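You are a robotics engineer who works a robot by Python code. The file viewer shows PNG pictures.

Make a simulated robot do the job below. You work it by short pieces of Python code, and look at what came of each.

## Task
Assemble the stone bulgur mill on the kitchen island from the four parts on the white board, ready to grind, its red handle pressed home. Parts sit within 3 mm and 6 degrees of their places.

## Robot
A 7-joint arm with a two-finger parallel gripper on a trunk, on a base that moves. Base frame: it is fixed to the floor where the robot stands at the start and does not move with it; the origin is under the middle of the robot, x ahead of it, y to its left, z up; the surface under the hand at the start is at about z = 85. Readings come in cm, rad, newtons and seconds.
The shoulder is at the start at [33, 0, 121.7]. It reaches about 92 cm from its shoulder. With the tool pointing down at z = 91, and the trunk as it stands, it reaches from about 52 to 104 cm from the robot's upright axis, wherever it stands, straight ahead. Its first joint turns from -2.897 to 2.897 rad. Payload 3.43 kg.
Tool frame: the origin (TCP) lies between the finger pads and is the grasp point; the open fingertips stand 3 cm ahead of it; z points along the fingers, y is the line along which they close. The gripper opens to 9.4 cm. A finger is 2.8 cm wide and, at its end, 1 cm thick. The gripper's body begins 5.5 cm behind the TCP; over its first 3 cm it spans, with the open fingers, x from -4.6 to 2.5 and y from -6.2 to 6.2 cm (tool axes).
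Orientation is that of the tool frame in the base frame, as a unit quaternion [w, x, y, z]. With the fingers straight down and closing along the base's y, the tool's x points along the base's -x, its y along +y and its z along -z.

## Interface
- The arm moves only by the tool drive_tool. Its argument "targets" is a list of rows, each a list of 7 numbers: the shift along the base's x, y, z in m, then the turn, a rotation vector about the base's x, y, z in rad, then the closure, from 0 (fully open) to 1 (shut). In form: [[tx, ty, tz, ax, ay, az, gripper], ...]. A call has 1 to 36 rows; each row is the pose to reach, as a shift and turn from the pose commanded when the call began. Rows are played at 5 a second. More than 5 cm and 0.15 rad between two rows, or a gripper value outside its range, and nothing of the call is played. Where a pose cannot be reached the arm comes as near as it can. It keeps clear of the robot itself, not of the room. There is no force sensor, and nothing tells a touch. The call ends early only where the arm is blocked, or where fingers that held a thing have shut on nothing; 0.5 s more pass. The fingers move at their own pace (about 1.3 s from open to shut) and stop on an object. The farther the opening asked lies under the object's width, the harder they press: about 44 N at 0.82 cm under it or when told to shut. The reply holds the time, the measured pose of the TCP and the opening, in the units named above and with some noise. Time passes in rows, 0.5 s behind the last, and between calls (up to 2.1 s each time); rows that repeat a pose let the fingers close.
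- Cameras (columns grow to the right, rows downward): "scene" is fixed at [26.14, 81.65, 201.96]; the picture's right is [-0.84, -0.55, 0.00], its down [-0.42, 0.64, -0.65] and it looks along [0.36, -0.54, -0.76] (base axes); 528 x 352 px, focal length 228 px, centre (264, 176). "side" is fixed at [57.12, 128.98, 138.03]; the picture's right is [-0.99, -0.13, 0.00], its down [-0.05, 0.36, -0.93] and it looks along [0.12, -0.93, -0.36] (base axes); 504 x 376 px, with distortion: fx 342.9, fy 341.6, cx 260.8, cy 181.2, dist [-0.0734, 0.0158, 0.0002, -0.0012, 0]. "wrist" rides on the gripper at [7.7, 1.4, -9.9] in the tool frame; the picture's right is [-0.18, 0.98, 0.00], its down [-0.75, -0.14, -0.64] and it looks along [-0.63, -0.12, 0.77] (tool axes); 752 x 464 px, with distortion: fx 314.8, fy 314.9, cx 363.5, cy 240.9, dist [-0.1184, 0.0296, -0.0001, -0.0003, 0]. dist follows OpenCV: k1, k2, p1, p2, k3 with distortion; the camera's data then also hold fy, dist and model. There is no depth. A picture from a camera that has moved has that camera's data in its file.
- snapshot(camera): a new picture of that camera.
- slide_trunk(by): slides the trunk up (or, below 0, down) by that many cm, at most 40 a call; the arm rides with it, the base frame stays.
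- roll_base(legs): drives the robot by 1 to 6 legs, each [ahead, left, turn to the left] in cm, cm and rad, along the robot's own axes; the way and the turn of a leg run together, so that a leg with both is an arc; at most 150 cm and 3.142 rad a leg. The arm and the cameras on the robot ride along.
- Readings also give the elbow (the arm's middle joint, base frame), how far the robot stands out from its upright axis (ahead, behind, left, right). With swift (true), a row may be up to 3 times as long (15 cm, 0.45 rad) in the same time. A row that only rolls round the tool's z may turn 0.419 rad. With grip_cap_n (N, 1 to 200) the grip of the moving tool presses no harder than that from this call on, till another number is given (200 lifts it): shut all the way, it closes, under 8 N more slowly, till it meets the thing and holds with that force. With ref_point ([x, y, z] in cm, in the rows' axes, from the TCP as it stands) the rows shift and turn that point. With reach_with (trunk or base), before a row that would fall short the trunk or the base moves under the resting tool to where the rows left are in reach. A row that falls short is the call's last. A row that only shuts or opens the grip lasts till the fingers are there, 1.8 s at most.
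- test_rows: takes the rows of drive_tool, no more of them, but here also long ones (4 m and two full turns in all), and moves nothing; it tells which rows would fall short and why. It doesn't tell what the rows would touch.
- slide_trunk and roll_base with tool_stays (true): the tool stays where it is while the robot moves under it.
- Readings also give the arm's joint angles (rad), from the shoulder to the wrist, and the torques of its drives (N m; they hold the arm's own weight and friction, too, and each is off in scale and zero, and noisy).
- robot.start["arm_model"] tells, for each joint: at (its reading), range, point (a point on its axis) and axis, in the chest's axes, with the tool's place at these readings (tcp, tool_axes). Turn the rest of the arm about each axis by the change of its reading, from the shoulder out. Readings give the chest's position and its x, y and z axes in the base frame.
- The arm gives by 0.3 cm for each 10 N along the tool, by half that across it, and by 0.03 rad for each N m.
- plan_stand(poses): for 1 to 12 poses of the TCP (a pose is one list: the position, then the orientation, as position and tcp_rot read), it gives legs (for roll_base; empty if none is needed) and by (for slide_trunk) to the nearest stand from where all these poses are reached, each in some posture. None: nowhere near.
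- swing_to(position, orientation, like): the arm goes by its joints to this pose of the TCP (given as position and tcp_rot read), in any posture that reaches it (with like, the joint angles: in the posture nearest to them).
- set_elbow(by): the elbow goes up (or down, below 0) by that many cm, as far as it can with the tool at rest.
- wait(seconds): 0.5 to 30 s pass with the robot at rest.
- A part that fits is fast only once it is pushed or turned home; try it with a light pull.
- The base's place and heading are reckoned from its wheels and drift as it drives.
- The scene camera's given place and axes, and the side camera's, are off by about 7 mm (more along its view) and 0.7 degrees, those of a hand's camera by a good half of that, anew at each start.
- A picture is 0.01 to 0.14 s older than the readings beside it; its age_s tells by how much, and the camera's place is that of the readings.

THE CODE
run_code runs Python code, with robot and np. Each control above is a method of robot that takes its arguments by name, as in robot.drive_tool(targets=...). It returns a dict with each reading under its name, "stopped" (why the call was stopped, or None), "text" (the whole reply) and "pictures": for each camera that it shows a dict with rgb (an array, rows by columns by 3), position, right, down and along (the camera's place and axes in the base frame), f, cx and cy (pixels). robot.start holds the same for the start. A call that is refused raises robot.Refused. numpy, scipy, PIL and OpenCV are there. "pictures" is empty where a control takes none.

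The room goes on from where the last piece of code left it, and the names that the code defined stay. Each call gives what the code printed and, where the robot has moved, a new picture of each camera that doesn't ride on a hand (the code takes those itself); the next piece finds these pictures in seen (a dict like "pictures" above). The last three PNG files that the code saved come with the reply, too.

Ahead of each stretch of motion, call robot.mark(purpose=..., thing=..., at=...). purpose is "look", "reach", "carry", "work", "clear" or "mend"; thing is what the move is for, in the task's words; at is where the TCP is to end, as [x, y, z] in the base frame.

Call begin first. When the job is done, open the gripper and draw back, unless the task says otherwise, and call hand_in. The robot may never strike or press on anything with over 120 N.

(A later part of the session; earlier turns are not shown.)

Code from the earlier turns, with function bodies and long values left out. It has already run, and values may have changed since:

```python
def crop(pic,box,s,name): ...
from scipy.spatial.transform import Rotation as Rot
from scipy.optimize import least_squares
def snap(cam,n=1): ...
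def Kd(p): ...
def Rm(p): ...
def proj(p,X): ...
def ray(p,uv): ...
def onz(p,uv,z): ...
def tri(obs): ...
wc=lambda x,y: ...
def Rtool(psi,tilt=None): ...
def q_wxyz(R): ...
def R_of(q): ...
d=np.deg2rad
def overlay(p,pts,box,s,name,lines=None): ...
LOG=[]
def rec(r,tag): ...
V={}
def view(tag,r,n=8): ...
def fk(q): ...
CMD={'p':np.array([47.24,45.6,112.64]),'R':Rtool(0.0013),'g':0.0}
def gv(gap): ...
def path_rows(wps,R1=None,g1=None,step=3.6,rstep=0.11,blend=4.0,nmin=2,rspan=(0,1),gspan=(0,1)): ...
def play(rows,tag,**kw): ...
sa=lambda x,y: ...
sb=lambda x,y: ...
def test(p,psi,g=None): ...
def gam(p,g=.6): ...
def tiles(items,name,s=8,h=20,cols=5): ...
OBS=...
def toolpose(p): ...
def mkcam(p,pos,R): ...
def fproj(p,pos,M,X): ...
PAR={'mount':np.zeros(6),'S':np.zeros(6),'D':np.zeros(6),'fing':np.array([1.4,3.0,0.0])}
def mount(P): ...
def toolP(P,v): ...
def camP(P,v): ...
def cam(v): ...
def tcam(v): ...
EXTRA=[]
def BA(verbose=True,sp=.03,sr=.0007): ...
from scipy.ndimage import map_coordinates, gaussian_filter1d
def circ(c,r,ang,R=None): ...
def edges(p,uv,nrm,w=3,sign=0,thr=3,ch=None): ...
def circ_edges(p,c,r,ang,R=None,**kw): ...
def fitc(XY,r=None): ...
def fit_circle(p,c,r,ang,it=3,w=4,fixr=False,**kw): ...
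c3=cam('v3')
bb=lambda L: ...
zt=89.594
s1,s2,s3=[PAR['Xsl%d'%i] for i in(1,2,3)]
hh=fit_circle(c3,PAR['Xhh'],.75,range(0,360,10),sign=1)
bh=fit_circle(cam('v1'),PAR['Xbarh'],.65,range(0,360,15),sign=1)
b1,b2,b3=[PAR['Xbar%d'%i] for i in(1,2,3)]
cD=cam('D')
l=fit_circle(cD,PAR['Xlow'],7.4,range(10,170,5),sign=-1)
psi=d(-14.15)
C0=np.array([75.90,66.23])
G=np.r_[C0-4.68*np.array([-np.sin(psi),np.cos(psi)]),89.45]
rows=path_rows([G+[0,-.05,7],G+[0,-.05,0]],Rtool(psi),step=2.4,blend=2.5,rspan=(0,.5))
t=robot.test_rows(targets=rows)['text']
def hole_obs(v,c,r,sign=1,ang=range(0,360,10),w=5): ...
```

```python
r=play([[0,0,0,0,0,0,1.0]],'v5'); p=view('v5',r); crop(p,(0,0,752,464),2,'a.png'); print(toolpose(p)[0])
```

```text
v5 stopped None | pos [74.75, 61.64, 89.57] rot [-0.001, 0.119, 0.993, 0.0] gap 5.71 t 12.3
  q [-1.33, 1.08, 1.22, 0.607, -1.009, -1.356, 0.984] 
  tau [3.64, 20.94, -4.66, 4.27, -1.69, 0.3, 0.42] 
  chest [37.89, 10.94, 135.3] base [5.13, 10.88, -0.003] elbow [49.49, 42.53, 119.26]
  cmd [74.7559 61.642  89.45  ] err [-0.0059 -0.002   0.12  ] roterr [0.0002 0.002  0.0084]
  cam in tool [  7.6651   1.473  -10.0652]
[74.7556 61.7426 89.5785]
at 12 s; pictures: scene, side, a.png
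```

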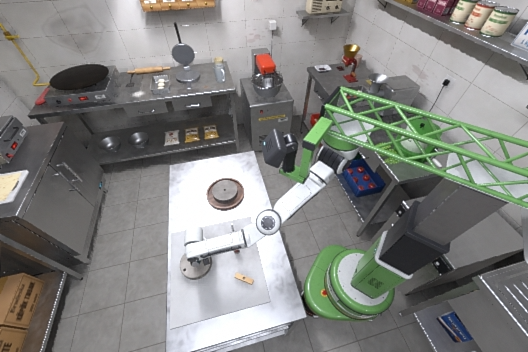

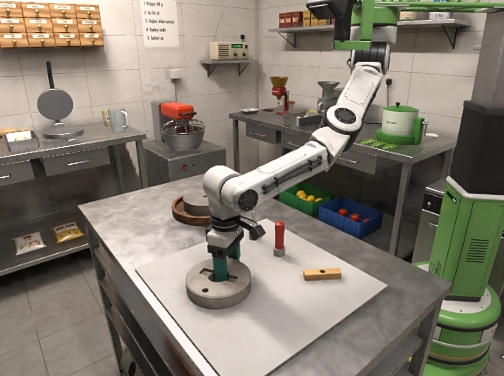

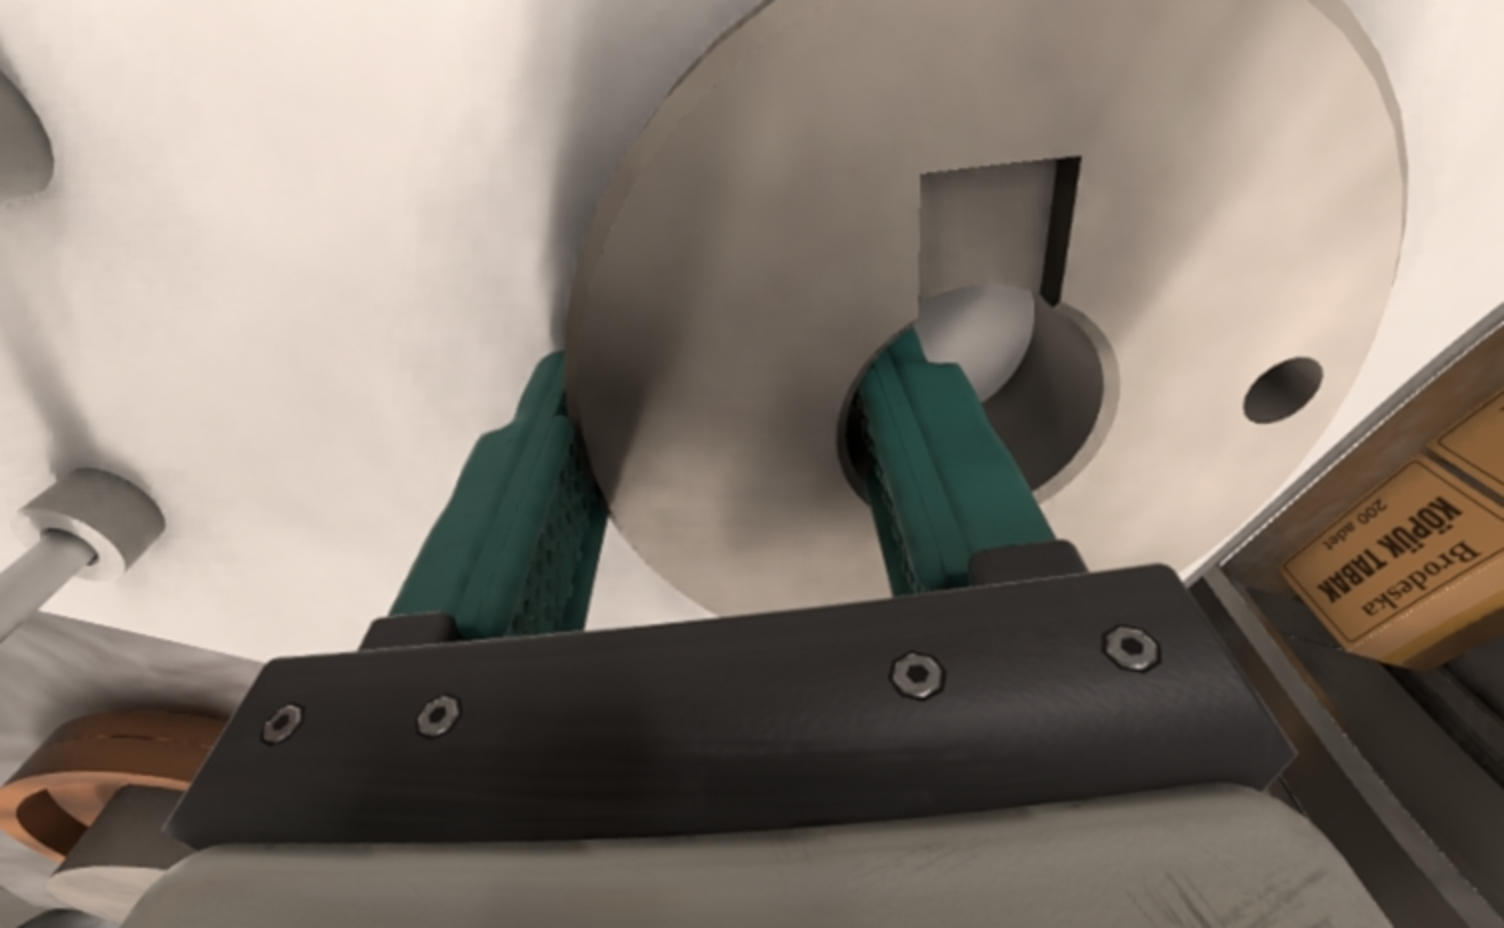

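```python
robot.mark(purpose='carry',thing='upper stone',at=[92.1,20.6,94.4])
p0=CMD['p']
rows=path_rows([p0+[0.3,-0.4,10.3],[87,38,99.8]],Rtool(d(12.5)),step=2.8,blend=6,rspan=(.12,1))
t=robot.test_rows(targets=rows)['text'];print(len(rows),t)
if t.startswith('every'):
    r=play(rows,'v6'); p=view('v6',r); crop(p,(0,0,752,464),2,'a.png'); print(toolpose(p)[0])
```

```text
17 every row is in reach
v6 stopped None | pos [86.88, 38.05, 99.91] rot [-0.002, -0.11, 0.994, 0.0] gap 5.71 t 16.7
  q [-1.171, 1.063, 1.234, 1.253, -0.981, -1.698, -0.178] 
  tau [1.65, 25.65, -12.63, 6.21, -1.73, -0.31, 0.09] 
  chest [37.95, 10.94, 135.31] base [5.13, 10.88, -0.003] elbow [53.86, 39.86, 118.7]
  cmd [87.  38.  99.8] err [-0.12  0.05  0.11] roterr [-0.0004  0.004   0.0023]
  cam in tool [ 7.6122  1.4245 -9.9092]
[86.9141 38.1113 99.7724]
at 17 s; pictures: scene, side, a.png
```

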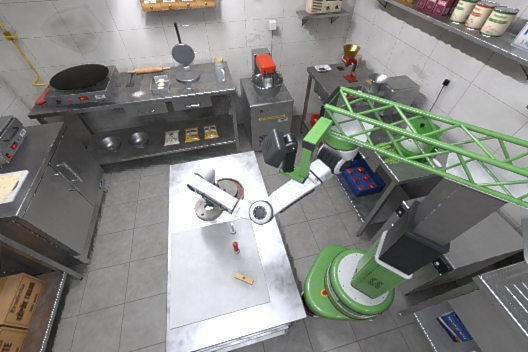

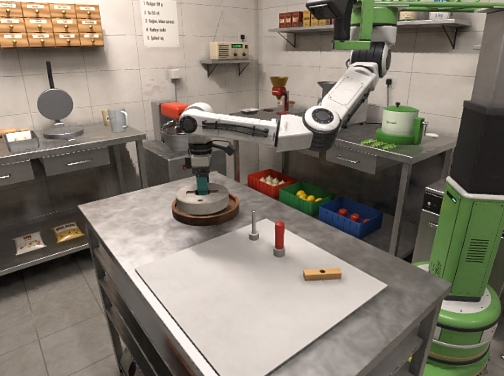

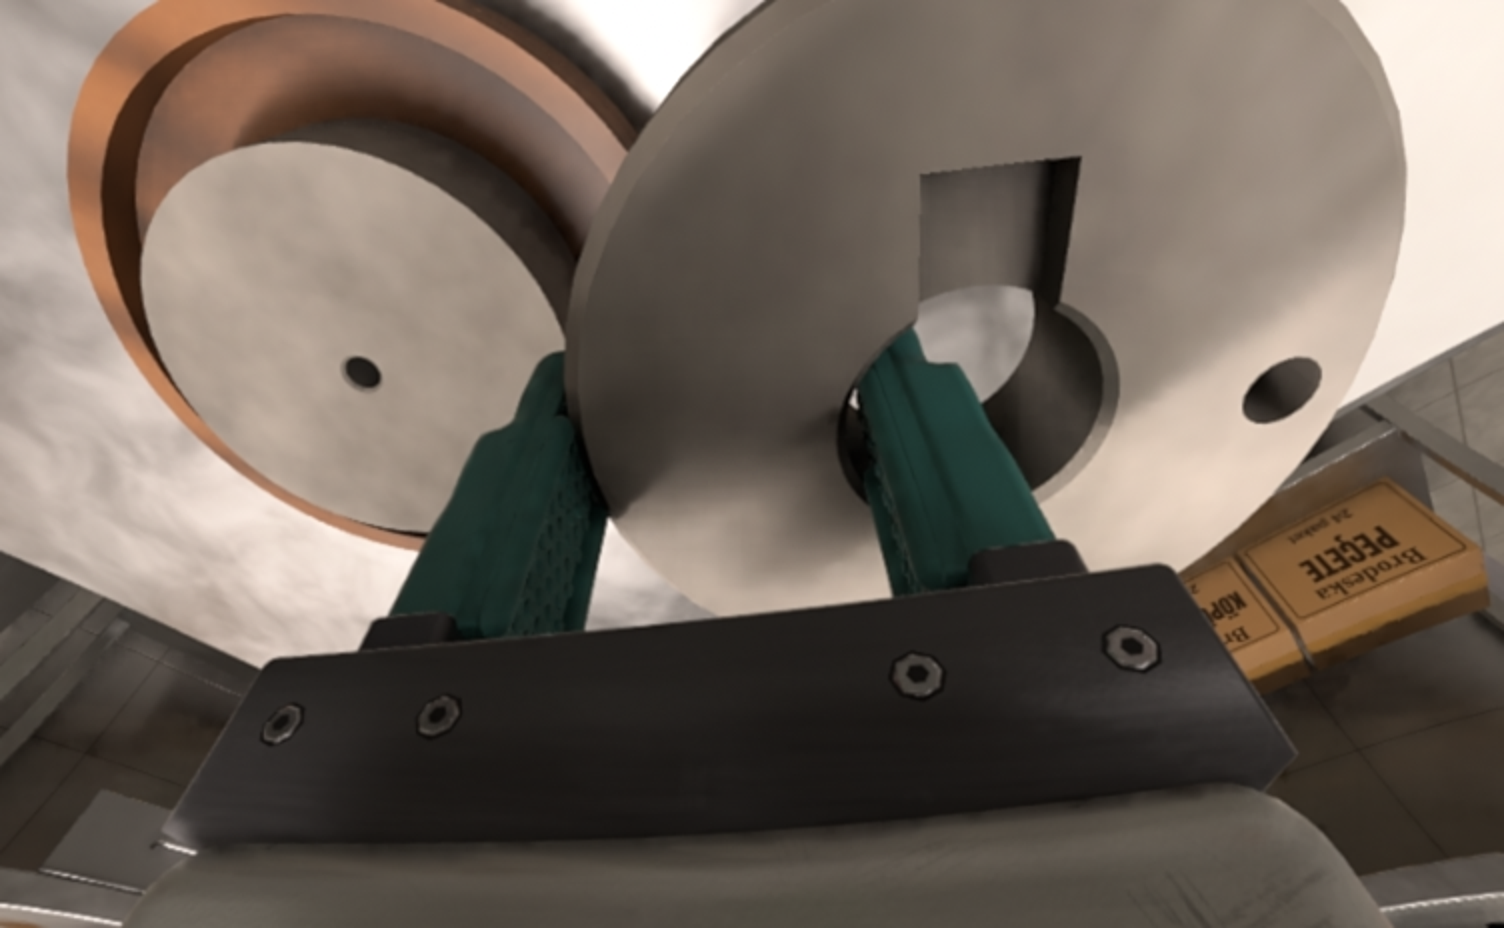

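```python
c6=cam('v6')
c=onz(c6,(181,186),90.64);print(c)
l=fit_circle(c6,c,7.42,range(0,360,3),w=4,thr=4);print(l[:3],len(l[3]))
h=fit_circle(c6,c-[0,0,.1],.55,range(0,360,10),w=3,sign=1);print(h[:3])
overlay(c6,np.r_[l[3],h[3]],(40,40,320,290),4.5,'a.png',[proj(c6,circ(l[0],l[1],np.arange(361)))])
crop(c6,(161,166,201,206),16,'b.png')
```

```text
[90.6042 25.7817 90.64  ]
(array([90.6811, 25.7434, 90.64  ]), np.float64(7.46198371817343), np.float64(0.01104069773643257)) 97
(array([90.6509, 25.7252, 90.54  ]), np.float64(0.6104220442772067), np.float64(0.0011662270483051018))
at 17 s; pictures: a.png, b.png
```

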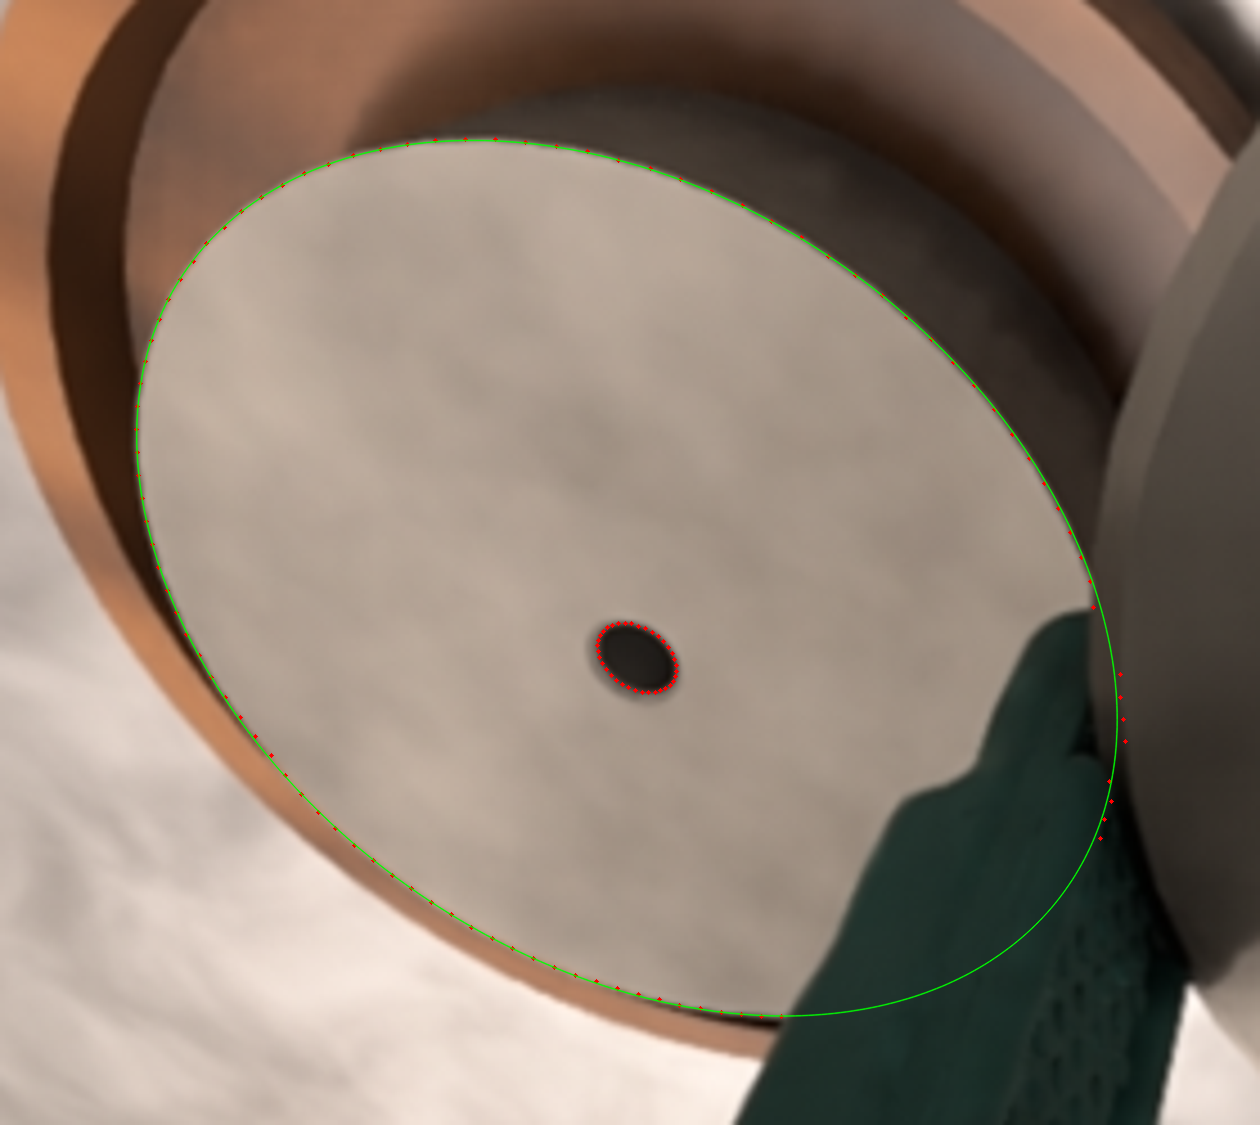

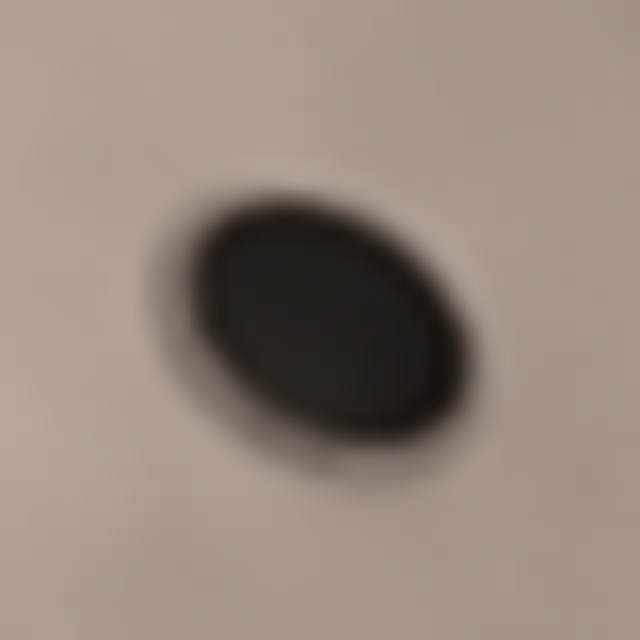

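```python
CIRC=[]  # (param name, view, edge pixels, sigma)
def circ_res(P,gc,show):
    out=[]
    for name,v,e,sg,nn in CIRC:
        pos,M=gc(v); c=P[name]; dv=nn@M.T; X=pos+dv*((c[2]-pos[2])/dv[:,2])[:,None]
        a=np.rad2deg(np.arctan2(X[:,1]-c[1],X[:,0]-c[0]))
        u=fproj(V[v],pos,M,circ(c[:3],c[3],a)); t=fproj(V[v],pos,M,circ(c[:3],c[3],a+.2))-u; t/=np.linalg.norm(t,axis=1,keepdims=True)
        rr=(e-u)[:,0]*t[:,1]-(e-u)[:,1]*t[:,0]; out.append(rr/sg)
        if show: print('  circ',name,v,len(rr),rr.mean().round(2),rr.std().round(2))
    return np.concatenate(out)
def addcirc(name,v,e,sg=.6):
    nn=ray(V[v],e)@Rm(V[v]); CIRC.append((name,v,e,sg,nn))
    if v[0] not in 'SD': PAR.setdefault(v,np.zeros(6))
e=l[3]; e=e[~((e[:,0]>205)&(e[:,1]>168))]
PAR['Clow']=np.r_[l[0],l[1]]; addcirc('Clow','v6',e)
lD=fit_circle(cam('D'),PAR['Xlow'],7.45,range(20,165,5),sign=-1); addcirc('Clow','D',lD[3],1.2)
def cons(P,gc,show): return np.r_[(P['Clow'][:3]-P['Xlow']-[0,0,.08])/.03,(P['Clow'][3]-7.44)/.1]
EXTRA[:]=[circ_res,cons]
BA(['mount','Clow','Xlow','fing','XbA','Xhh','v6','S','D'])
c4=cam('v4');overlay(c4,None,(0,330,130,464),7,'a.png',[proj(c4,circ(PAR['Clow'][:3],PAR['Clow'][3],np.arange(361)))])
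tiles([(V['v6'],(459.8,86.8)),(V['v6'],(540.2,77.3))],'b.png',cols=2)
```

```text
res bA v1 [-0.3943  1.1554]
  res low S [0.0393 0.718 ]
fing [-0.  -0.3  0.7  0.9 -0.3  0.3 -0.5 -0.8 -0.4 -0.3  0.   0.5  0.3  0.4  0.3 -0.7]
  circ Clow v6 85 0.0 0.18
  circ Clow D 29 -0.03 0.11
cost 40.83607054995404 278
mount [-0.5971  0.0185  0.837   0.0045  0.0037 -0.0079] +- [0.075 0.032 0.157 0.002 0.002 0.002]
S [ 0.3335 -0.2915 -0.481   0.0057  0.0055 -0.0093] +- [0.582 0.607 0.526 0.005 0.005 0.004]
D [ 0.1854  0.2207  0.1611  0.0085 -0.0055  0.0055] +- [0.335 0.276 0.426 0.004 0.005 0.003]
fing [1.3579 2.9335 0.0295] +- [0.018 0.106 0.044]
XbA [69.2283 29.8773 85.8123] +- [0.092 0.094 0.176]
Xhh [77.3239 71.8967 89.5403] +- [0.091 0.061 0.171]
Xlow [90.6328 25.7433 90.6282] +- [0.117 0.109 0.218]
Clow [90.6269 25.7475 90.7005  7.435 ] +- [0.114 0.105 0.215 0.058]
v6 [ 0.0074 -0.0035  0.0075 -0.0001  0.      0.    ] +- [0.03  0.03  0.03  0.001 0.001 0.001]
at 17 s; pictures: a.png, b.png
```

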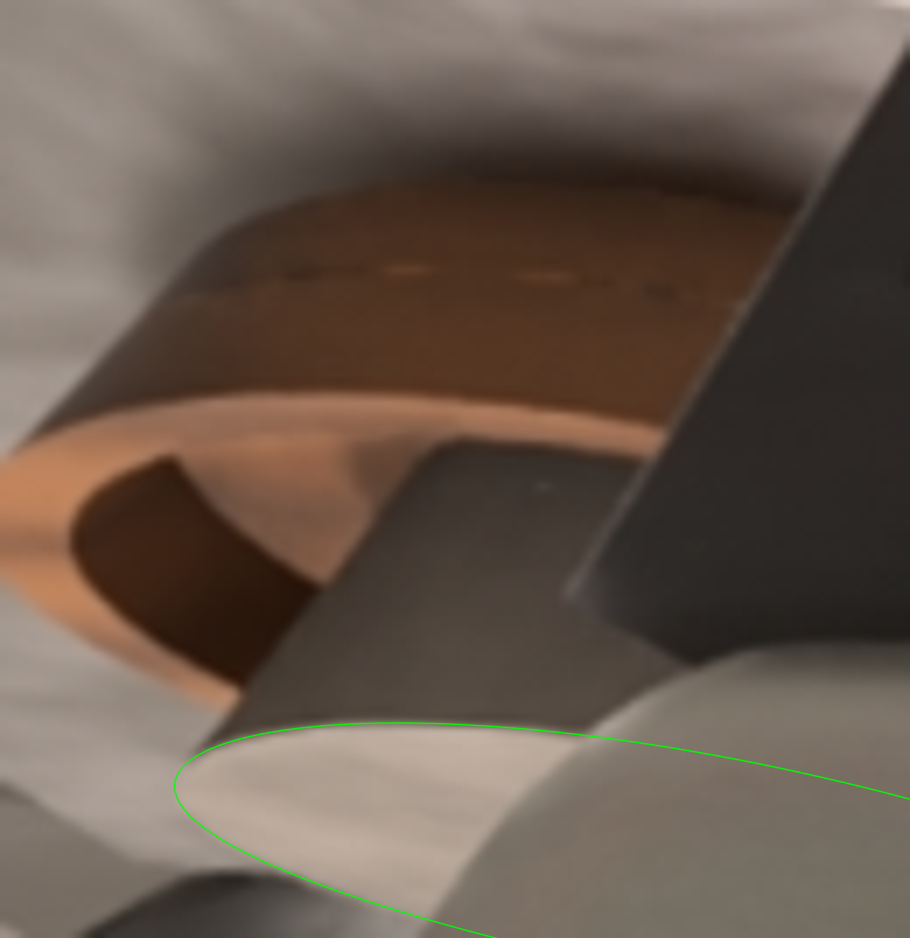

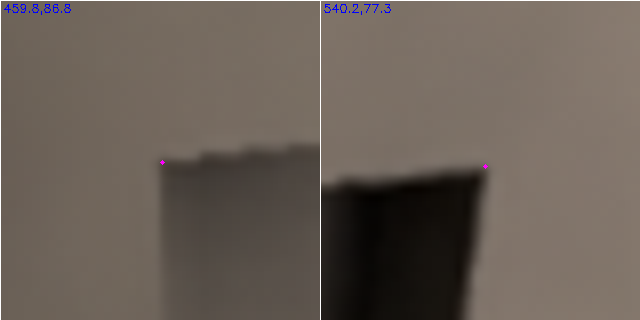

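```python
e=circ_edges(cam('v4'),PAR['Clow'][:3],PAR['Clow'][3],range(0,360,4),w=2,sign=-1); e=e[(e[:,0]<82)&(e[:,1]<438)]; addcirc('Clow','v4',e,.8)
BA(['mount','Clow'])
Cs=(PAR['Xsl2']+PAR['Xsl3'])/2; dv=PAR['Xsl3']-PAR['Xsl1']; a0=np.arctan2(dv[1],dv[0]); Rs=Rot.from_euler('z',a0)
print(Cs,np.rad2deg(a0)); zt=Cs[2]
STONE={k:Rs.inv().apply(PAR['X'+k]-Cs) for k in['sl1','sl2','sl3','hh']};print(STONE)
# cross-check of the centre from the eye's and the rim's circles
for v,ang in [('v3',range(0,360,4)),('v4',range(0,360,4))]:
    f=fit_circle(cam(v),Cs-[0,0,.25],7.43,ang,w=1.5,thr=2);print(v,'rim',f[:3],len(f[3]))
for v in ['v5','v6']:
    t,R=toolP(PAR,v); z=zt+(t[2]-toolP(PAR,'v5')[0][2])
    uv,h=hole_obs(v,onz(cam(v),(640.5,195),z),.7); print(v,uv,h[:3])
    if v=='v5': uv5=uv
def fit_stone(p,obs,z,x0):
    def res(x): return np.concatenate([proj(p,Rot.from_euler('z',x[2]).apply(STONE[k])+[x[0],x[1],z])[0]-uv for k,uv in obs.items()])
    s=least_squares(res,x0); return s.x,s.fun
x,f=fit_stone(cam('v5'),{'sl1':(459.6,86.6),'sl2':(540.4,77.4),'hh':uv},zt,[*Cs[:2],a0]);print(x,f)
t,R=toolP(PAR,'v5'); HELD=R.inv().apply([x[0],x[1],zt]-t); HELDR=R.inv()*Rot.from_euler('z',x[2]); print(HELD,HELDR.as_matrix())
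TH=zt-PAR['XbA'][2];print(TH)
tc=tcam('v6');overlay(tc,None,(400,100,600,280),5,'a.png',[proj(tc,circ(HELD+[0,0,TH+k],.6,np.arange(361))) for k in (0,1.5,3)])
```

```text
res bA v1 [-0.39    1.1415]
  res low S [0.0288 0.7238]
fing [-0.  -0.3  0.7  1.  -0.3  0.3 -0.5 -0.8 -0.4 -0.3  0.   0.5  0.3  0.4  0.3 -0.8]
  circ Clow v6 85 -0.0 0.18
  circ Clow D 29 -0.03 0.11
  circ Clow v4 13 0.01 0.13
cost 41.02251366077762 291
mount [-0.6019  0.0196  0.8434  0.0045  0.0037 -0.0076] +- [0.073 0.032 0.156 0.002 0.002 0.002]
Clow [90.6263 25.7533 90.7021  7.4317] +- [0.089 0.063 0.176 0.027]
[75.8831 66.3017 89.5337] -14.270358833278639
{'sl1': array([-4.5317, -1.144 ,  0.0008]), 'sl2': array([-4.5308,  1.144 , -0.0001]), 'sl3': array([ 4.5308, -1.144 ,  0.0001]), 'hh': array([0.0239, 5.775 , 0.0006])}
v3 rim (array([75.8671, 66.2935, 89.2837]), np.float64(7.465923870082375), np.float64(0.010096971505941355)) 75
v4 rim (array([75.9579, 66.2981, 89.2837]), np.float64(7.447539849019074), np.float64(0.020500492728344533)) 41
v5 (np.float64(640.7445401021175), np.float64(195.40751247343007)) (array([77.3441, 71.8643, 89.5337]), np.float64(0.7112462089597991), np.float64(0.0035034827748367525))
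v6 (np.float64(640.2887633630271), np.float64(195.3232339807866)) (array([84.7721, 48.324 , 99.735 ]), np.float64(0.7091926915450605), np.float64(0.004492536730431929))
[75.8804 66.293  -0.2579] [-0.1504 -0.0148 -0.2196 -0.3195  0.5428  0.7304]
[-0.026   4.6873  0.0505] [[-0.9998 -0.0211  0.0026]
 [-0.0211  0.9998  0.0012]
 [-0.0026  0.0012 -1.    ]]
3.728632528397057
at 17 s; pictures: a.png
```

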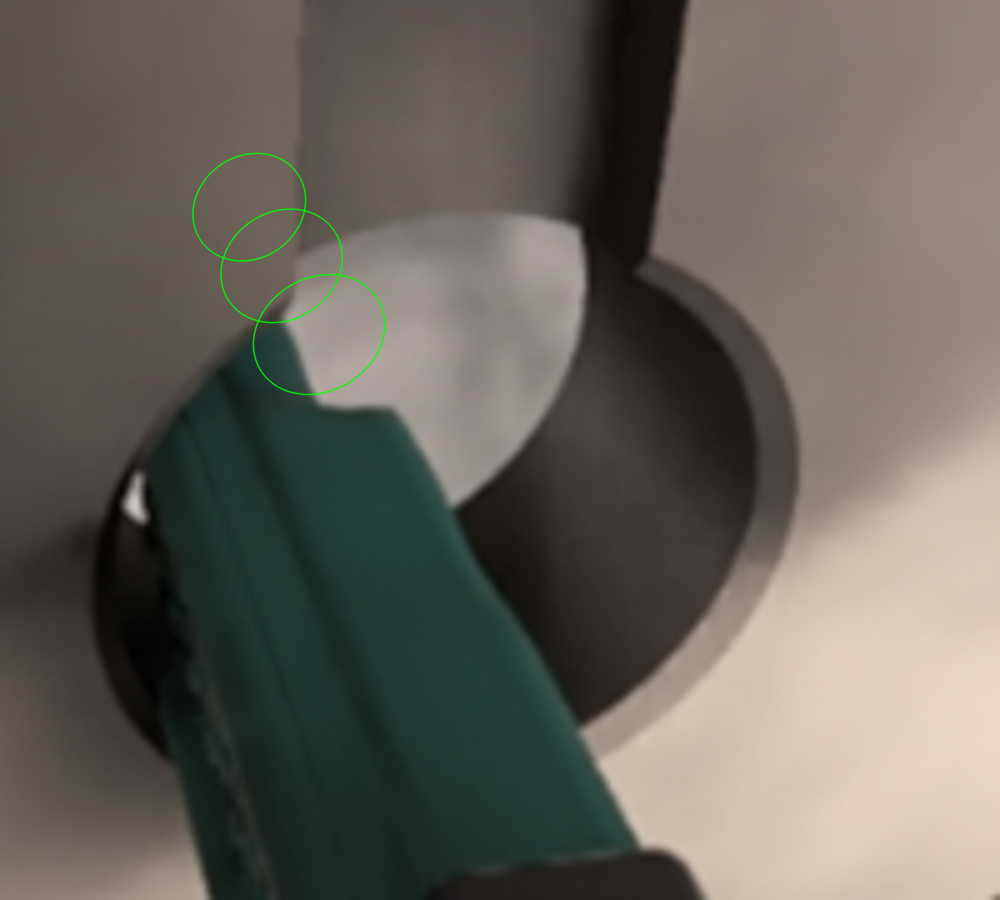

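```python
Rp=Rtool(d(12.5)); CL=PAR['Clow'][:3].copy()
Tp=CL+[0,0,TH]-Rp.apply(HELD); print(Tp)
OFF=np.array([-0.02,0.09,0.03])
rows=path_rows([Tp-OFF+[0,0,4.5],Tp-OFF+[0,0,.6]],Rp,step=2.4,blend=3.2)
t=robot.test_rows(targets=rows)['text'];print(len(rows),t)
if t.startswith('every'):
    r=play(rows,'v7'); p=view('v7',r); crop(p,(0,0,752,464),2,'a.png'); print(toolpose(p)[0])
    t,R=toolpose(p); print('stone bottom centre',t+R.apply(HELD+[0,0,TH]),CL,(R*HELDR).as_rotvec())
    c=cam('v7');overlay(c,None,(420,120,520,210),9,'b.png',[proj(c,circ(CL-[0,0,.15],.6,np.arange(361))),proj(c,circ(CL,.75,np.arange(361)))])
```

```text
[91.6155 21.1715 94.4812]
12 every row is in reach
v7 stopped None | pos [91.73, 21.2, 95.11] rot [-0.001, -0.11, 0.994, 0.0] gap 5.71 t 19.6
  q [-0.883, 0.977, 1.257, 1.262, -0.913, -1.648, -0.478] 
  tau [1.69, 24.36, -12.14, 6.88, -1.86, -0.58, 0.01] 
  chest [37.96, 10.93, 135.25] base [5.13, 10.88, -0.003] elbow [60.64, 33.01, 115.45]
  cmd [91.6355 21.0815 95.0512] err [0.0945 0.1185 0.0588] roterr [-0.0002  0.002   0.0023]
  cam in tool [  7.9021   1.3687 -10.114 ]
[91.4969 21.1269 95.1794]
stone bottom centre [90.4941 25.7121 91.4081] [90.6263 25.7533 90.7021] [ 0.0006 -0.0015  0.1989]
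at 20 s; pictures: scene, side, a.png, b.png
```

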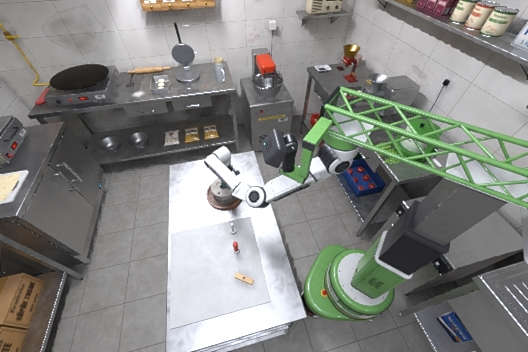

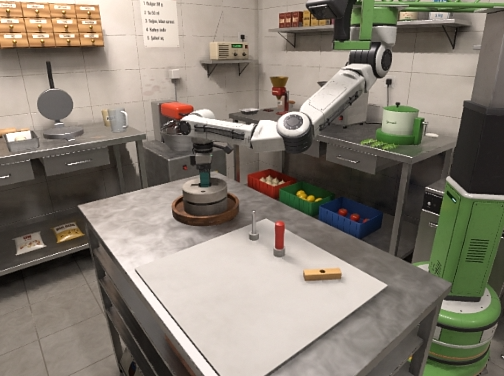

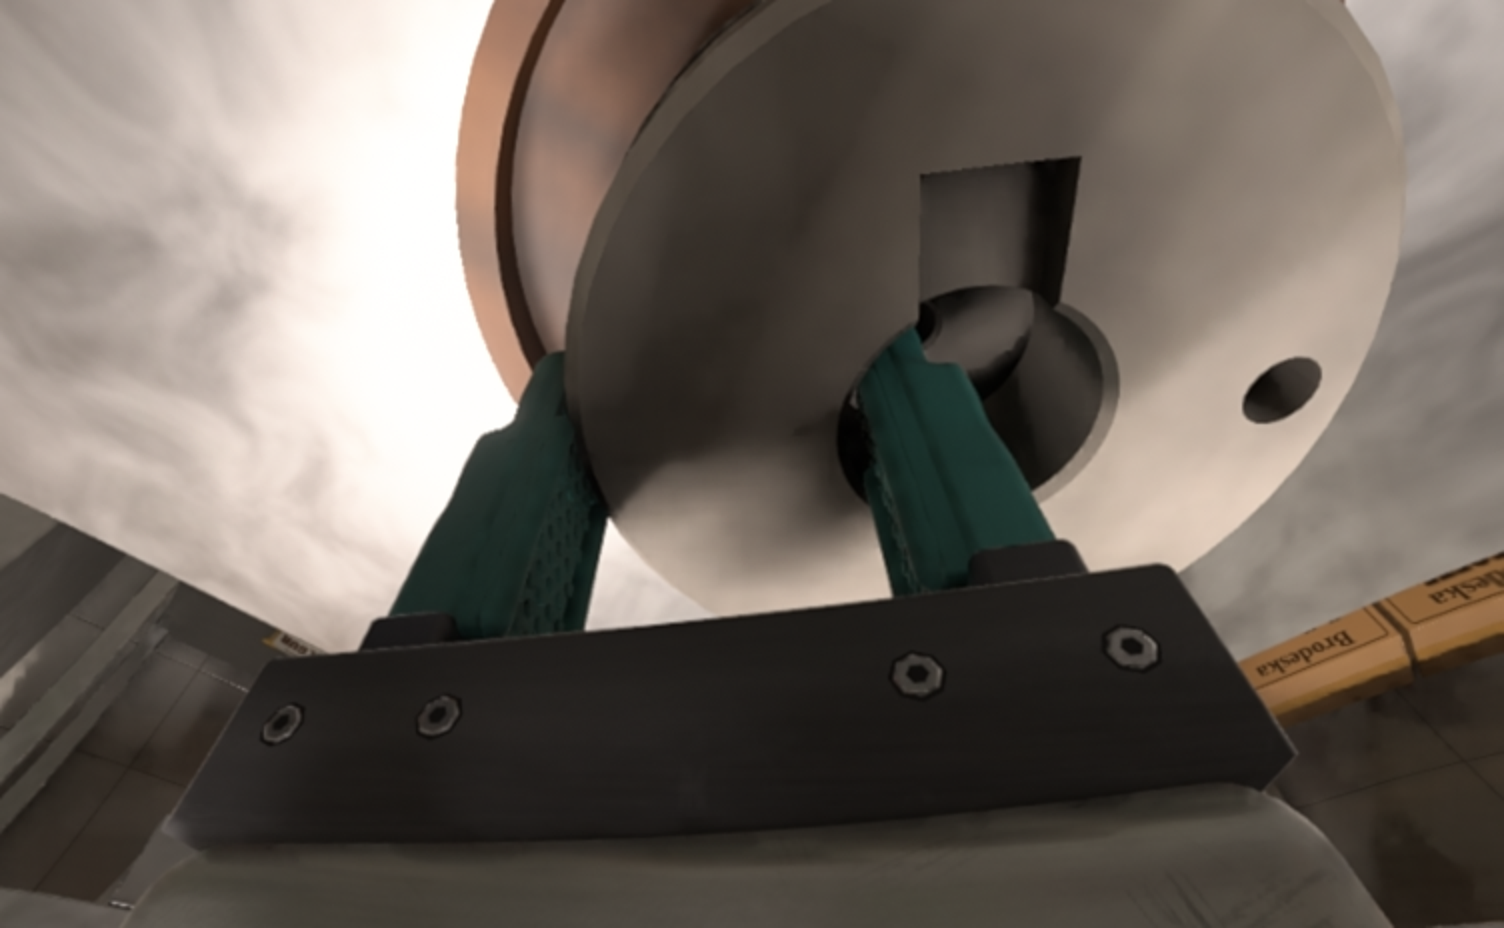

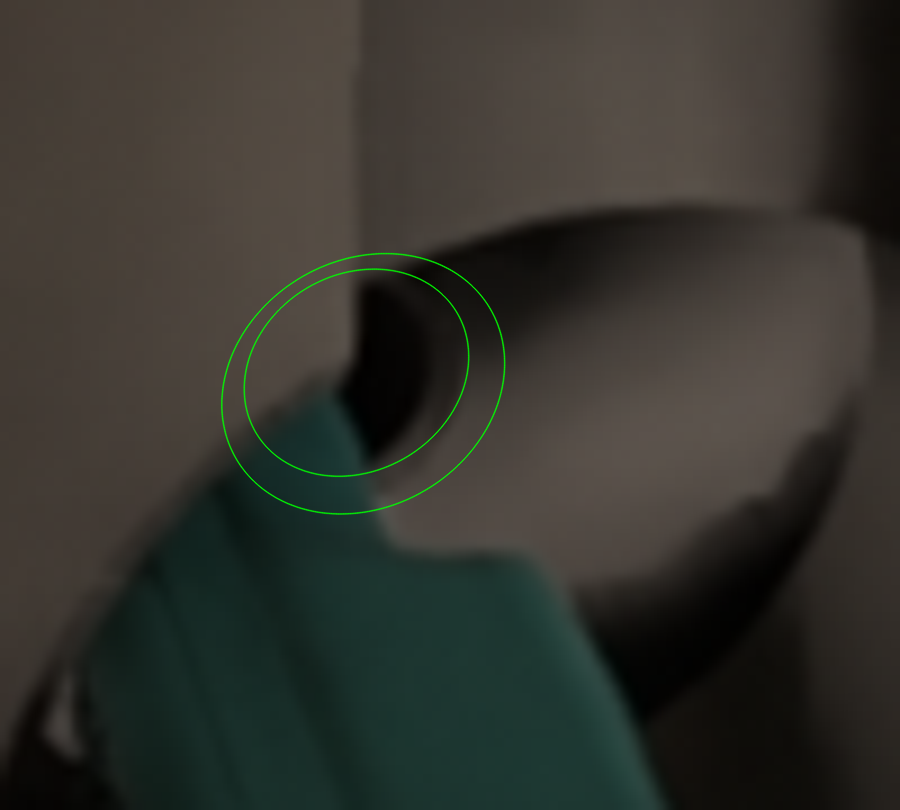

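```python
for tag,x in LOG:
    v='v1' if tag=='roll' else tag
    if v in V:
        pp,RR=fk(x['joint angles']); pp=Rot.from_euler('z',.0012).apply(pp)+[37.9,10.92,121.73 if v in('v1','v2') else 135.29]; t,R=toolpose(V[v])
        print(v,'cam-fk',t-pp,'read-fk',np.array(x['position'])-pp,'cmd-fk',x.get('cmd',pp)-pp,(R*Rot.from_matrix(RR).inv()).as_rotvec(),(R_of(x['tcp_rot'])*Rot.from_matrix(RR).inv()).as_rotvec())
c6=cam('v6');c7=cam('v7')
h2=lambda L:np.array(L)/2-.5
for nm,L in [('outer',[(68,170),(100,52),(100,300),(200,437),(330,527)]),('inner',[(102,190),(140,82),(215,28),(300,13),(125,310)]),('floor',[(135,190),(160,100),(215,42),(139,240)])]:
    s=least_squares(lambda x:np.linalg.norm(onz(c6,h2(L),x[0])[:,:2]-CL[:2],axis=1)-x[1],[88,11]);print(nm,s.x,s.fun)
g=dict(c7);g['rgb']=np.clip(c7['rgbf']*2.8,0,255).astype(np.uint8);crop(g,(440,135,490,185),16,'a.png')
```

```text
v1 cam-fk [ 0.1672  0.1113 -0.0644] read-fk [ 0.2234  0.0833 -0.1362] cmd-fk [0. 0. 0.] [ 0.001  -0.0013 -0.    ] [ 0.0002 -0.0009  0.0001]
v2 cam-fk [ 0.1509  0.0138 -0.1796] read-fk [ 0.0656 -0.0311 -0.238 ] cmd-fk [ 5.7256  3.3989 -4.688 ] [0.0001 0.0022 0.0003] [0.0018 0.0007 0.0018]
v3 cam-fk [ 0.1382 -0.0138  0.0575] read-fk [0.1172 0.0188 0.0712] cmd-fk [ 0.1272 -0.0712 -0.0588] [-0.0005  0.0002 -0.0005] [-0.0016  0.001  -0.0018]
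v4 cam-fk [0.1876 0.0066 0.0755] read-fk [ 0.1621 -0.1789  0.1147] cmd-fk [ 0.118  -0.0769 -0.0653] [ 0.0005  0.0001 -0.001 ] [ 0.0007 -0.0021 -0.0018]
v5 cam-fk [0.1689 0.0247 0.1035] read-fk [ 0.1632 -0.0778  0.095 ] cmd-fk [ 0.1692 -0.0758 -0.025 ] [-0.     -0.0005 -0.0019] [-0.0016 -0.0008 -0.0037]
v6 cam-fk [ 0.0045  0.0167 -0.0592] read-fk [-0.0296 -0.0446  0.0784] cmd-fk [ 0.0904 -0.0946 -0.0316] [ 0.0017 -0.0007 -0.0003] [-0.0004 -0.0003 -0.0013]
v7 cam-fk [-0.0142 -0.0706  0.0044] read-fk [ 0.2189  0.0026 -0.065 ] cmd-fk [ 0.1244 -0.1159 -0.1238] [ 0.0016 -0.002  -0.0012] [-0.     -0.0014 -0.0007]
outer [88.3249 11.3504] [-0.0182  0.0265 -0.0439 -0.1102  0.1459]
inner [88.3628 10.3662] [-0.059  -0.0391  0.0116  0.0321  0.0544]
floor [86.8277 10.3499] [-0.005  -0.0279  0.0192  0.0137]
at 20 s; pictures: a.png
```

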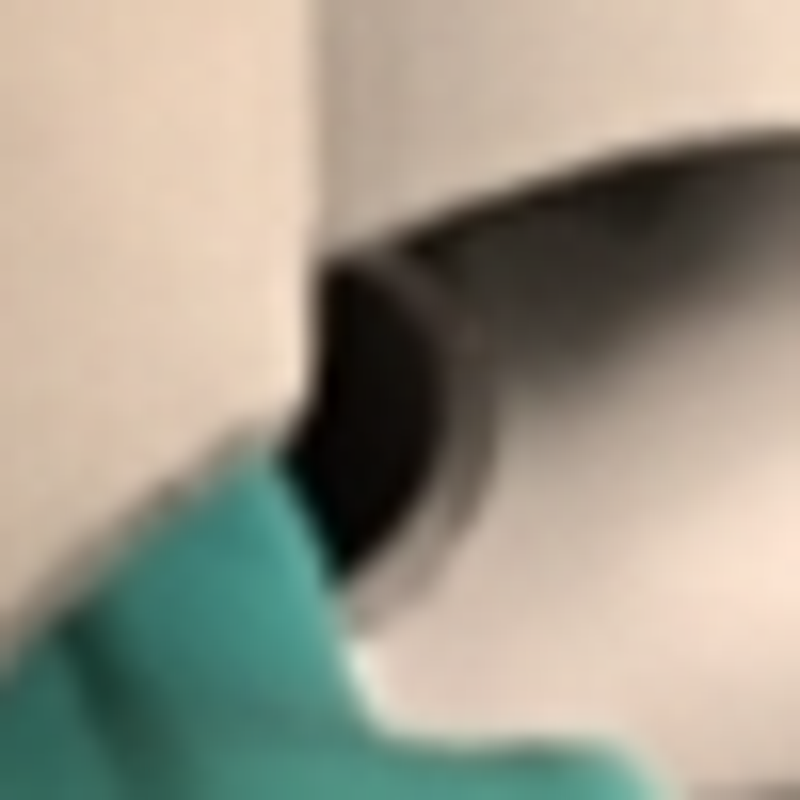

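```python
PAR['Cto']=np.r_[CL[:2],88.35,11.35];PAR['Cti']=np.r_[CL[:2],88.35,10.36];PAR['Ctf']=np.r_[CL[:2],86.83,10.36]
PAR['Cho']=np.r_[CL,.72];PAR['Chi']=np.r_[CL-[0,0,.15],.56]
def ce(name,v,ang,c=None,**kw):
    P=PAR[name]; return circ_edges(cam(v),P[:3] if c is None else P[:3]+c,P[3],ang,**kw)
A=np.arange(0,360,3)
E={}
e=ce('Cto','v6',A,w=3,ch=(1,0,-1),sign=-1,thr=6);E['Cto','v6']=e[(e[:,0]<190)&(e[:,1]>6)]
e=ce('Cti','v6',A,w=3,sign=1,thr=5);E['Cti','v6']=e[(e[:,0]<130)&(e[:,1]<160)]
e=ce('Ctf','v6',A,w=3,sign=-1,thr=5);E['Ctf','v6']=e[(e[:,0]<110)&(e[:,1]<118)]
sh=np.array([0,-.15,0]);A=np.arange(0,360,2)
e=ce('Cto','v7',A,sh,w=5,ch=(1,0,-1),sign=-1,thr=6);E['Cto','v7']=e[(e[:,0]<258)&(e[:,1]>4)&(e[:,1]<195)]
e=ce('Cti','v7',A,sh,w=5,sign=1,thr=6);E['Cti','v7']=e[(e[:,0]<280)&(e[:,1]>4)&(e[:,1]<178)]
e=ce('Ctf','v7',A,sh,w=5,sign=-1,thr=6);E['Ctf','v7']=e[(e[:,0]<290)&(e[:,1]>4)&(e[:,1]<172)]
E['Chi','v7']=np.array([(372,270),(415,320),(440,390),(436,450),(405,515),(360,565)])/16+[440,135]-.5
E['Cho','v7']=np.array([(420,265),(470,330),(497,420),(486,490),(450,560),(385,625)])/16+[440,135]-.5
E['Chi','v6']=np.array([(192,290),(200,330),(240,390),(300,432),(370,446)])/16+[161,166]-.5
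E['Cho','v6']=np.array([(150,285),(165,360),(220,430),(300,478),(370,490),(450,455),(480,370),(440,275),(370,217),(280,193),(190,205)])/16+[161,166]-.5
del CIRC[3:]
for (n,v),e in E.items(): addcirc(n,v,e,.8 if n[1]=='t' else .5)
def cons2(P,gc,show):
    o=[(P[n][:2]-P['Clow'][:2])/.003 for n in['Cto','Cti','Ctf','Cho','Chi']]
    return np.r_[np.concatenate(o),(P['Cto'][2]-P['Cti'][2])/.03,(P['Cti'][3]-P['Ctf'][3])/.05,(P['Cho'][2]-P['Clow'][2])/.003,(P['Cho'][2]-P['Chi'][2]-.15)/.05]
EXTRA[:]=[circ_res,cons,cons2]
BA(['mount','Clow','Cto','Cti','Ctf','Cho','Chi','v1','v2','v3','v4','v6','v7','XbA','Xhh','fing'],sp=.07,sr=.0015)
t,R=toolP(PAR,'v7');print('stone bottom centre',t+R.apply(HELD+[0,0,TH])-PAR['Clow'][:3])
for v,f in[('v6','a.png'),('v7','b.png')]:
    c=cam(v);overlay(c,np.vstack([e for (n,w),e in E.items() if w==v]),(0,0,560,300),2.5,f,[proj(c,circ(PAR[n][:3],PAR[n][3],np.arange(361))) for n in['Cto','Cti','Ctf','Cho','Clow']])
```

```text
fing [ 0.  -0.3  0.7  1.  -0.3  0.3 -0.5 -0.8 -0.4 -0.3 -0.   0.5  0.3  0.4  0.4 -0.7]
  circ Clow v6 85 0.0 0.2
  circ Clow D 29 -0.02 0.1
  circ Clow v4 13 0.02 0.11
  circ Cto v6 45 0.01 0.1
  circ Cti v6 26 -0.03 0.07
  circ Ctf v6 17 0.05 0.08
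  circ Cto v7 25 -0.03 0.13
  circ Cti v7 24 0.04 0.1
  circ Ctf v7 26 -0.04 0.1
  circ Chi v7 6 0.06 0.14
  circ Cho v7 6 -0.09 0.11
  circ Chi v6 5 -0.11 0.13
  circ Cho v6 11 0.07 0.27
cost 38.89407503848348 502
mount [-0.6234  0.048   0.8193  0.006   0.0059 -0.0067] +- [0.075 0.033 0.159 0.002 0.002 0.002]
fing [1.3568 2.9326 0.0318] +- [0.018 0.106 0.044]
XbA [69.1613 29.7943 85.746 ] +- [0.1   0.118 0.188]
v1 [ 0.0225 -0.0133  0.0478 -0.0015 -0.0008  0.0006] +- [0.061 0.062 0.064 0.002 0.001 0.001]
v2 [-0.0457  0.0833  0.0156  0.0021  0.0001 -0.0003] +- [0.048 0.054 0.054 0.001 0.001 0.001]
v3 [ 0.0187 -0.0024 -0.0804 -0.0001  0.0006 -0.001 ] +- [0.045 0.045 0.058 0.001 0.001 0.001]
Xhh [77.297  71.8847 89.514 ] +- [0.109 0.076 0.185]
v4 [-0.054  -0.0394 -0.0232  0.0002  0.0001 -0.0001] +- [0.047 0.046 0.052 0.001 0.001 0.001]
Clow [90.6996 25.5708 90.6526  7.4944] +- [0.094 0.058 0.174 0.031]
v6 [ 0.0243 -0.0583  0.0744 -0.0004  0.      0.    ] +- [0.049 0.063 0.058 0.001 0.001 0.001]
Cto [90.6997 25.5708 88.2513 11.4696] +- [0.094 0.058 0.185 0.054]
Cti [90.6995 25.571  88.252  10.4613] +- [0.094 0.058 0.184 0.048]
Ctf [90.6998 25.5707 86.6841 10.4708] +- [0.094 0.058 0.191 0.05 ]
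Cho [90.6997 25.5706 90.6532  0.748 ] +- [0.094 0.058 0.174 0.011]
Chi [90.6995 25.5704 90.5063  0.6284] +- [0.094 0.058 0.176 0.018]
v7 [ 0.0103  0.0406 -0.0238  0.0005  0.0002 -0.    ] +- [0.053 0.065 0.052 0.001 0.001 0.001]
stone bottom centre [-0.1959  0.1839  0.7344]
at 20 s; pictures: a.png, b.png
```

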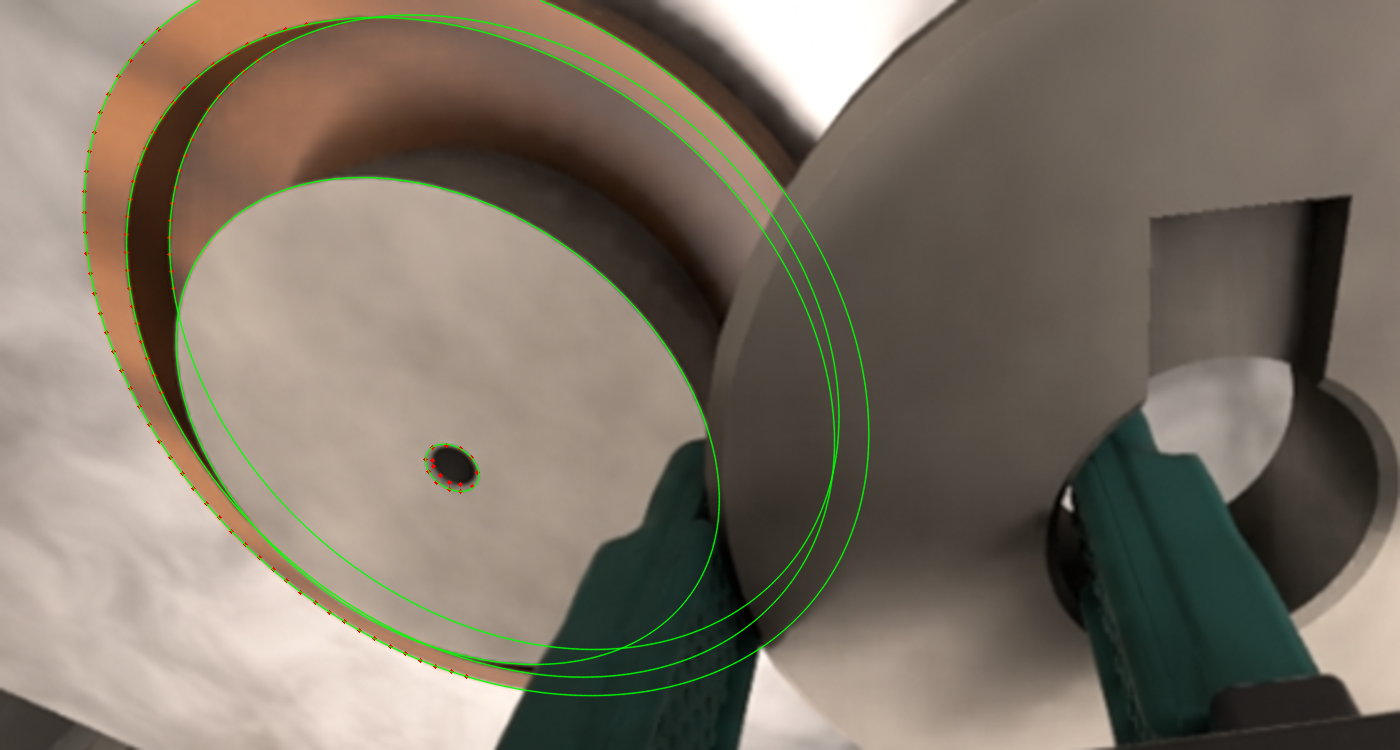

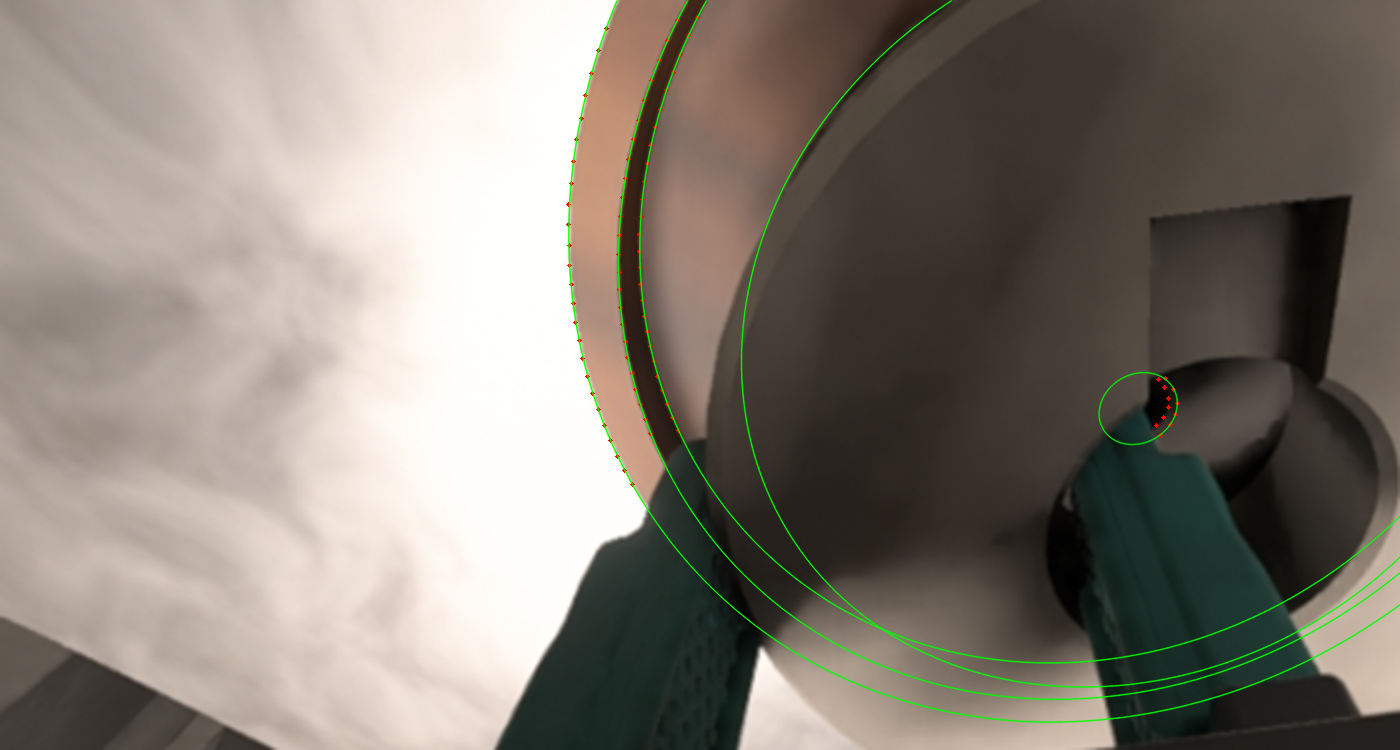

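```python
def upd_stone():
    global STONE,HELD,HELDR,TH,zt,a0,Cs
    Cs=(PAR['Xsl2']+PAR['Xsl3'])/2; dv=PAR['Xsl3']-PAR['Xsl1']; a0=np.arctan2(dv[1],dv[0]); Rs=Rot.from_euler('z',a0); zt=Cs[2]
    STONE={k:Rs.inv().apply(PAR['X'+k]-Cs) for k in['sl1','sl2','sl3','hh']};print(Cs,STONE)
    PAR['v5']=PAR['v4'].copy()
    x,f=fit_stone(cam('v5'),{'sl1':(459.6,86.6),'sl2':(540.4,77.4),'hh':(640.6,195.4)},zt,[*Cs[:2],a0]);print(x,f)
    t,R=toolP(PAR,'v5'); HELD=R.inv().apply([x[0],x[1],zt]-t); HELDR=R.inv()*Rot.from_euler('z',x[2]); TH=zt-PAR['XbA'][2]; print(HELD,TH)
    c=cam('v5');cc=np.array([x[0],x[1],zt])
    for nm,dz,rr,ang,sg in[('eye',-.2,2.38,range(40,145,5),1),('eyebot',-TH,2.38,range(50,110,4),-1),('rim',-.3,7.49,list(range(45,120,4))+list(range(285,305,4)),0)]:
        f=fit_circle(c,cc+[0,0,dz],rr,ang,w=3,thr=2,sign=sg,fixr=True); print(nm,f[0]-cc,f[1:3],len(f[3]))
    c=cam('v3')
    for nm,dz,rr,ang,sg in[('eye',-.2,2.38,list(range(45,130,5))+list(range(225,305,5)),1),('eyebot',-TH,2.38,range(-60,100,4),-1),('rim',-.3,7.49,range(0,360,4),0)]:
        f=fit_circle(c,Cs+[0,0,dz],rr,ang,w=2,thr=2,sign=sg); print('v3',nm,f[0]-Cs,f[1:3],len(f[3]))
    del PAR['v5']
upd_stone()
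t,R=toolP(PAR,'v7');err=t+R.apply(HELD+[0,0,TH])-PAR['Clow'][:3];print('stone bottom centre',err,(R*HELDR).as_rotvec())
```

```text
[75.8441 66.3043 89.5129] {'sl1': array([-4.5207, -1.145 ,  0.0008]), 'sl2': array([-4.5212,  1.145 , -0.0001]), 'sl3': array([ 4.5212, -1.145 ,  0.0001]), 'hh': array([0.025 , 5.7663, 0.001 ])}
[75.8292 66.2696 -0.2584] [-0.0991  0.0466 -0.1696 -0.3156  0.3952  0.571 ]
[-0.0246  4.7035  0.0491] 3.7669464800039947
eye [-0.017  -0.0156 -0.2   ] (np.float64(2.38), np.float64(0.003094061846019791)) 19
eyebot [ 0.1102  0.0481 -3.7669] (np.float64(2.38), np.float64(0.003130192722008207)) 14
rim [ 0.0482 -0.035  -0.3   ] (np.float64(7.49), np.float64(0.016834975683314823)) 20
v3 eye [-0.0074 -0.0189 -0.2   ] (np.float64(2.372921111677355), np.float64(0.005408716745627817)) 33
v3 eyebot [ 0.0856 -0.0047 -3.7669] (np.float64(2.391827528414364), np.float64(0.007377291216606352)) 39
v3 rim [ 0.0025 -0.0092 -0.3   ] (np.float64(7.465858872289032), np.float64(0.010191738174051057)) 76
stone bottom centre [-0.2008  0.1995  0.6975] [ 0.001  -0.0014  0.1984]
at 20 s; pictures: none, as the robot has not moved
```

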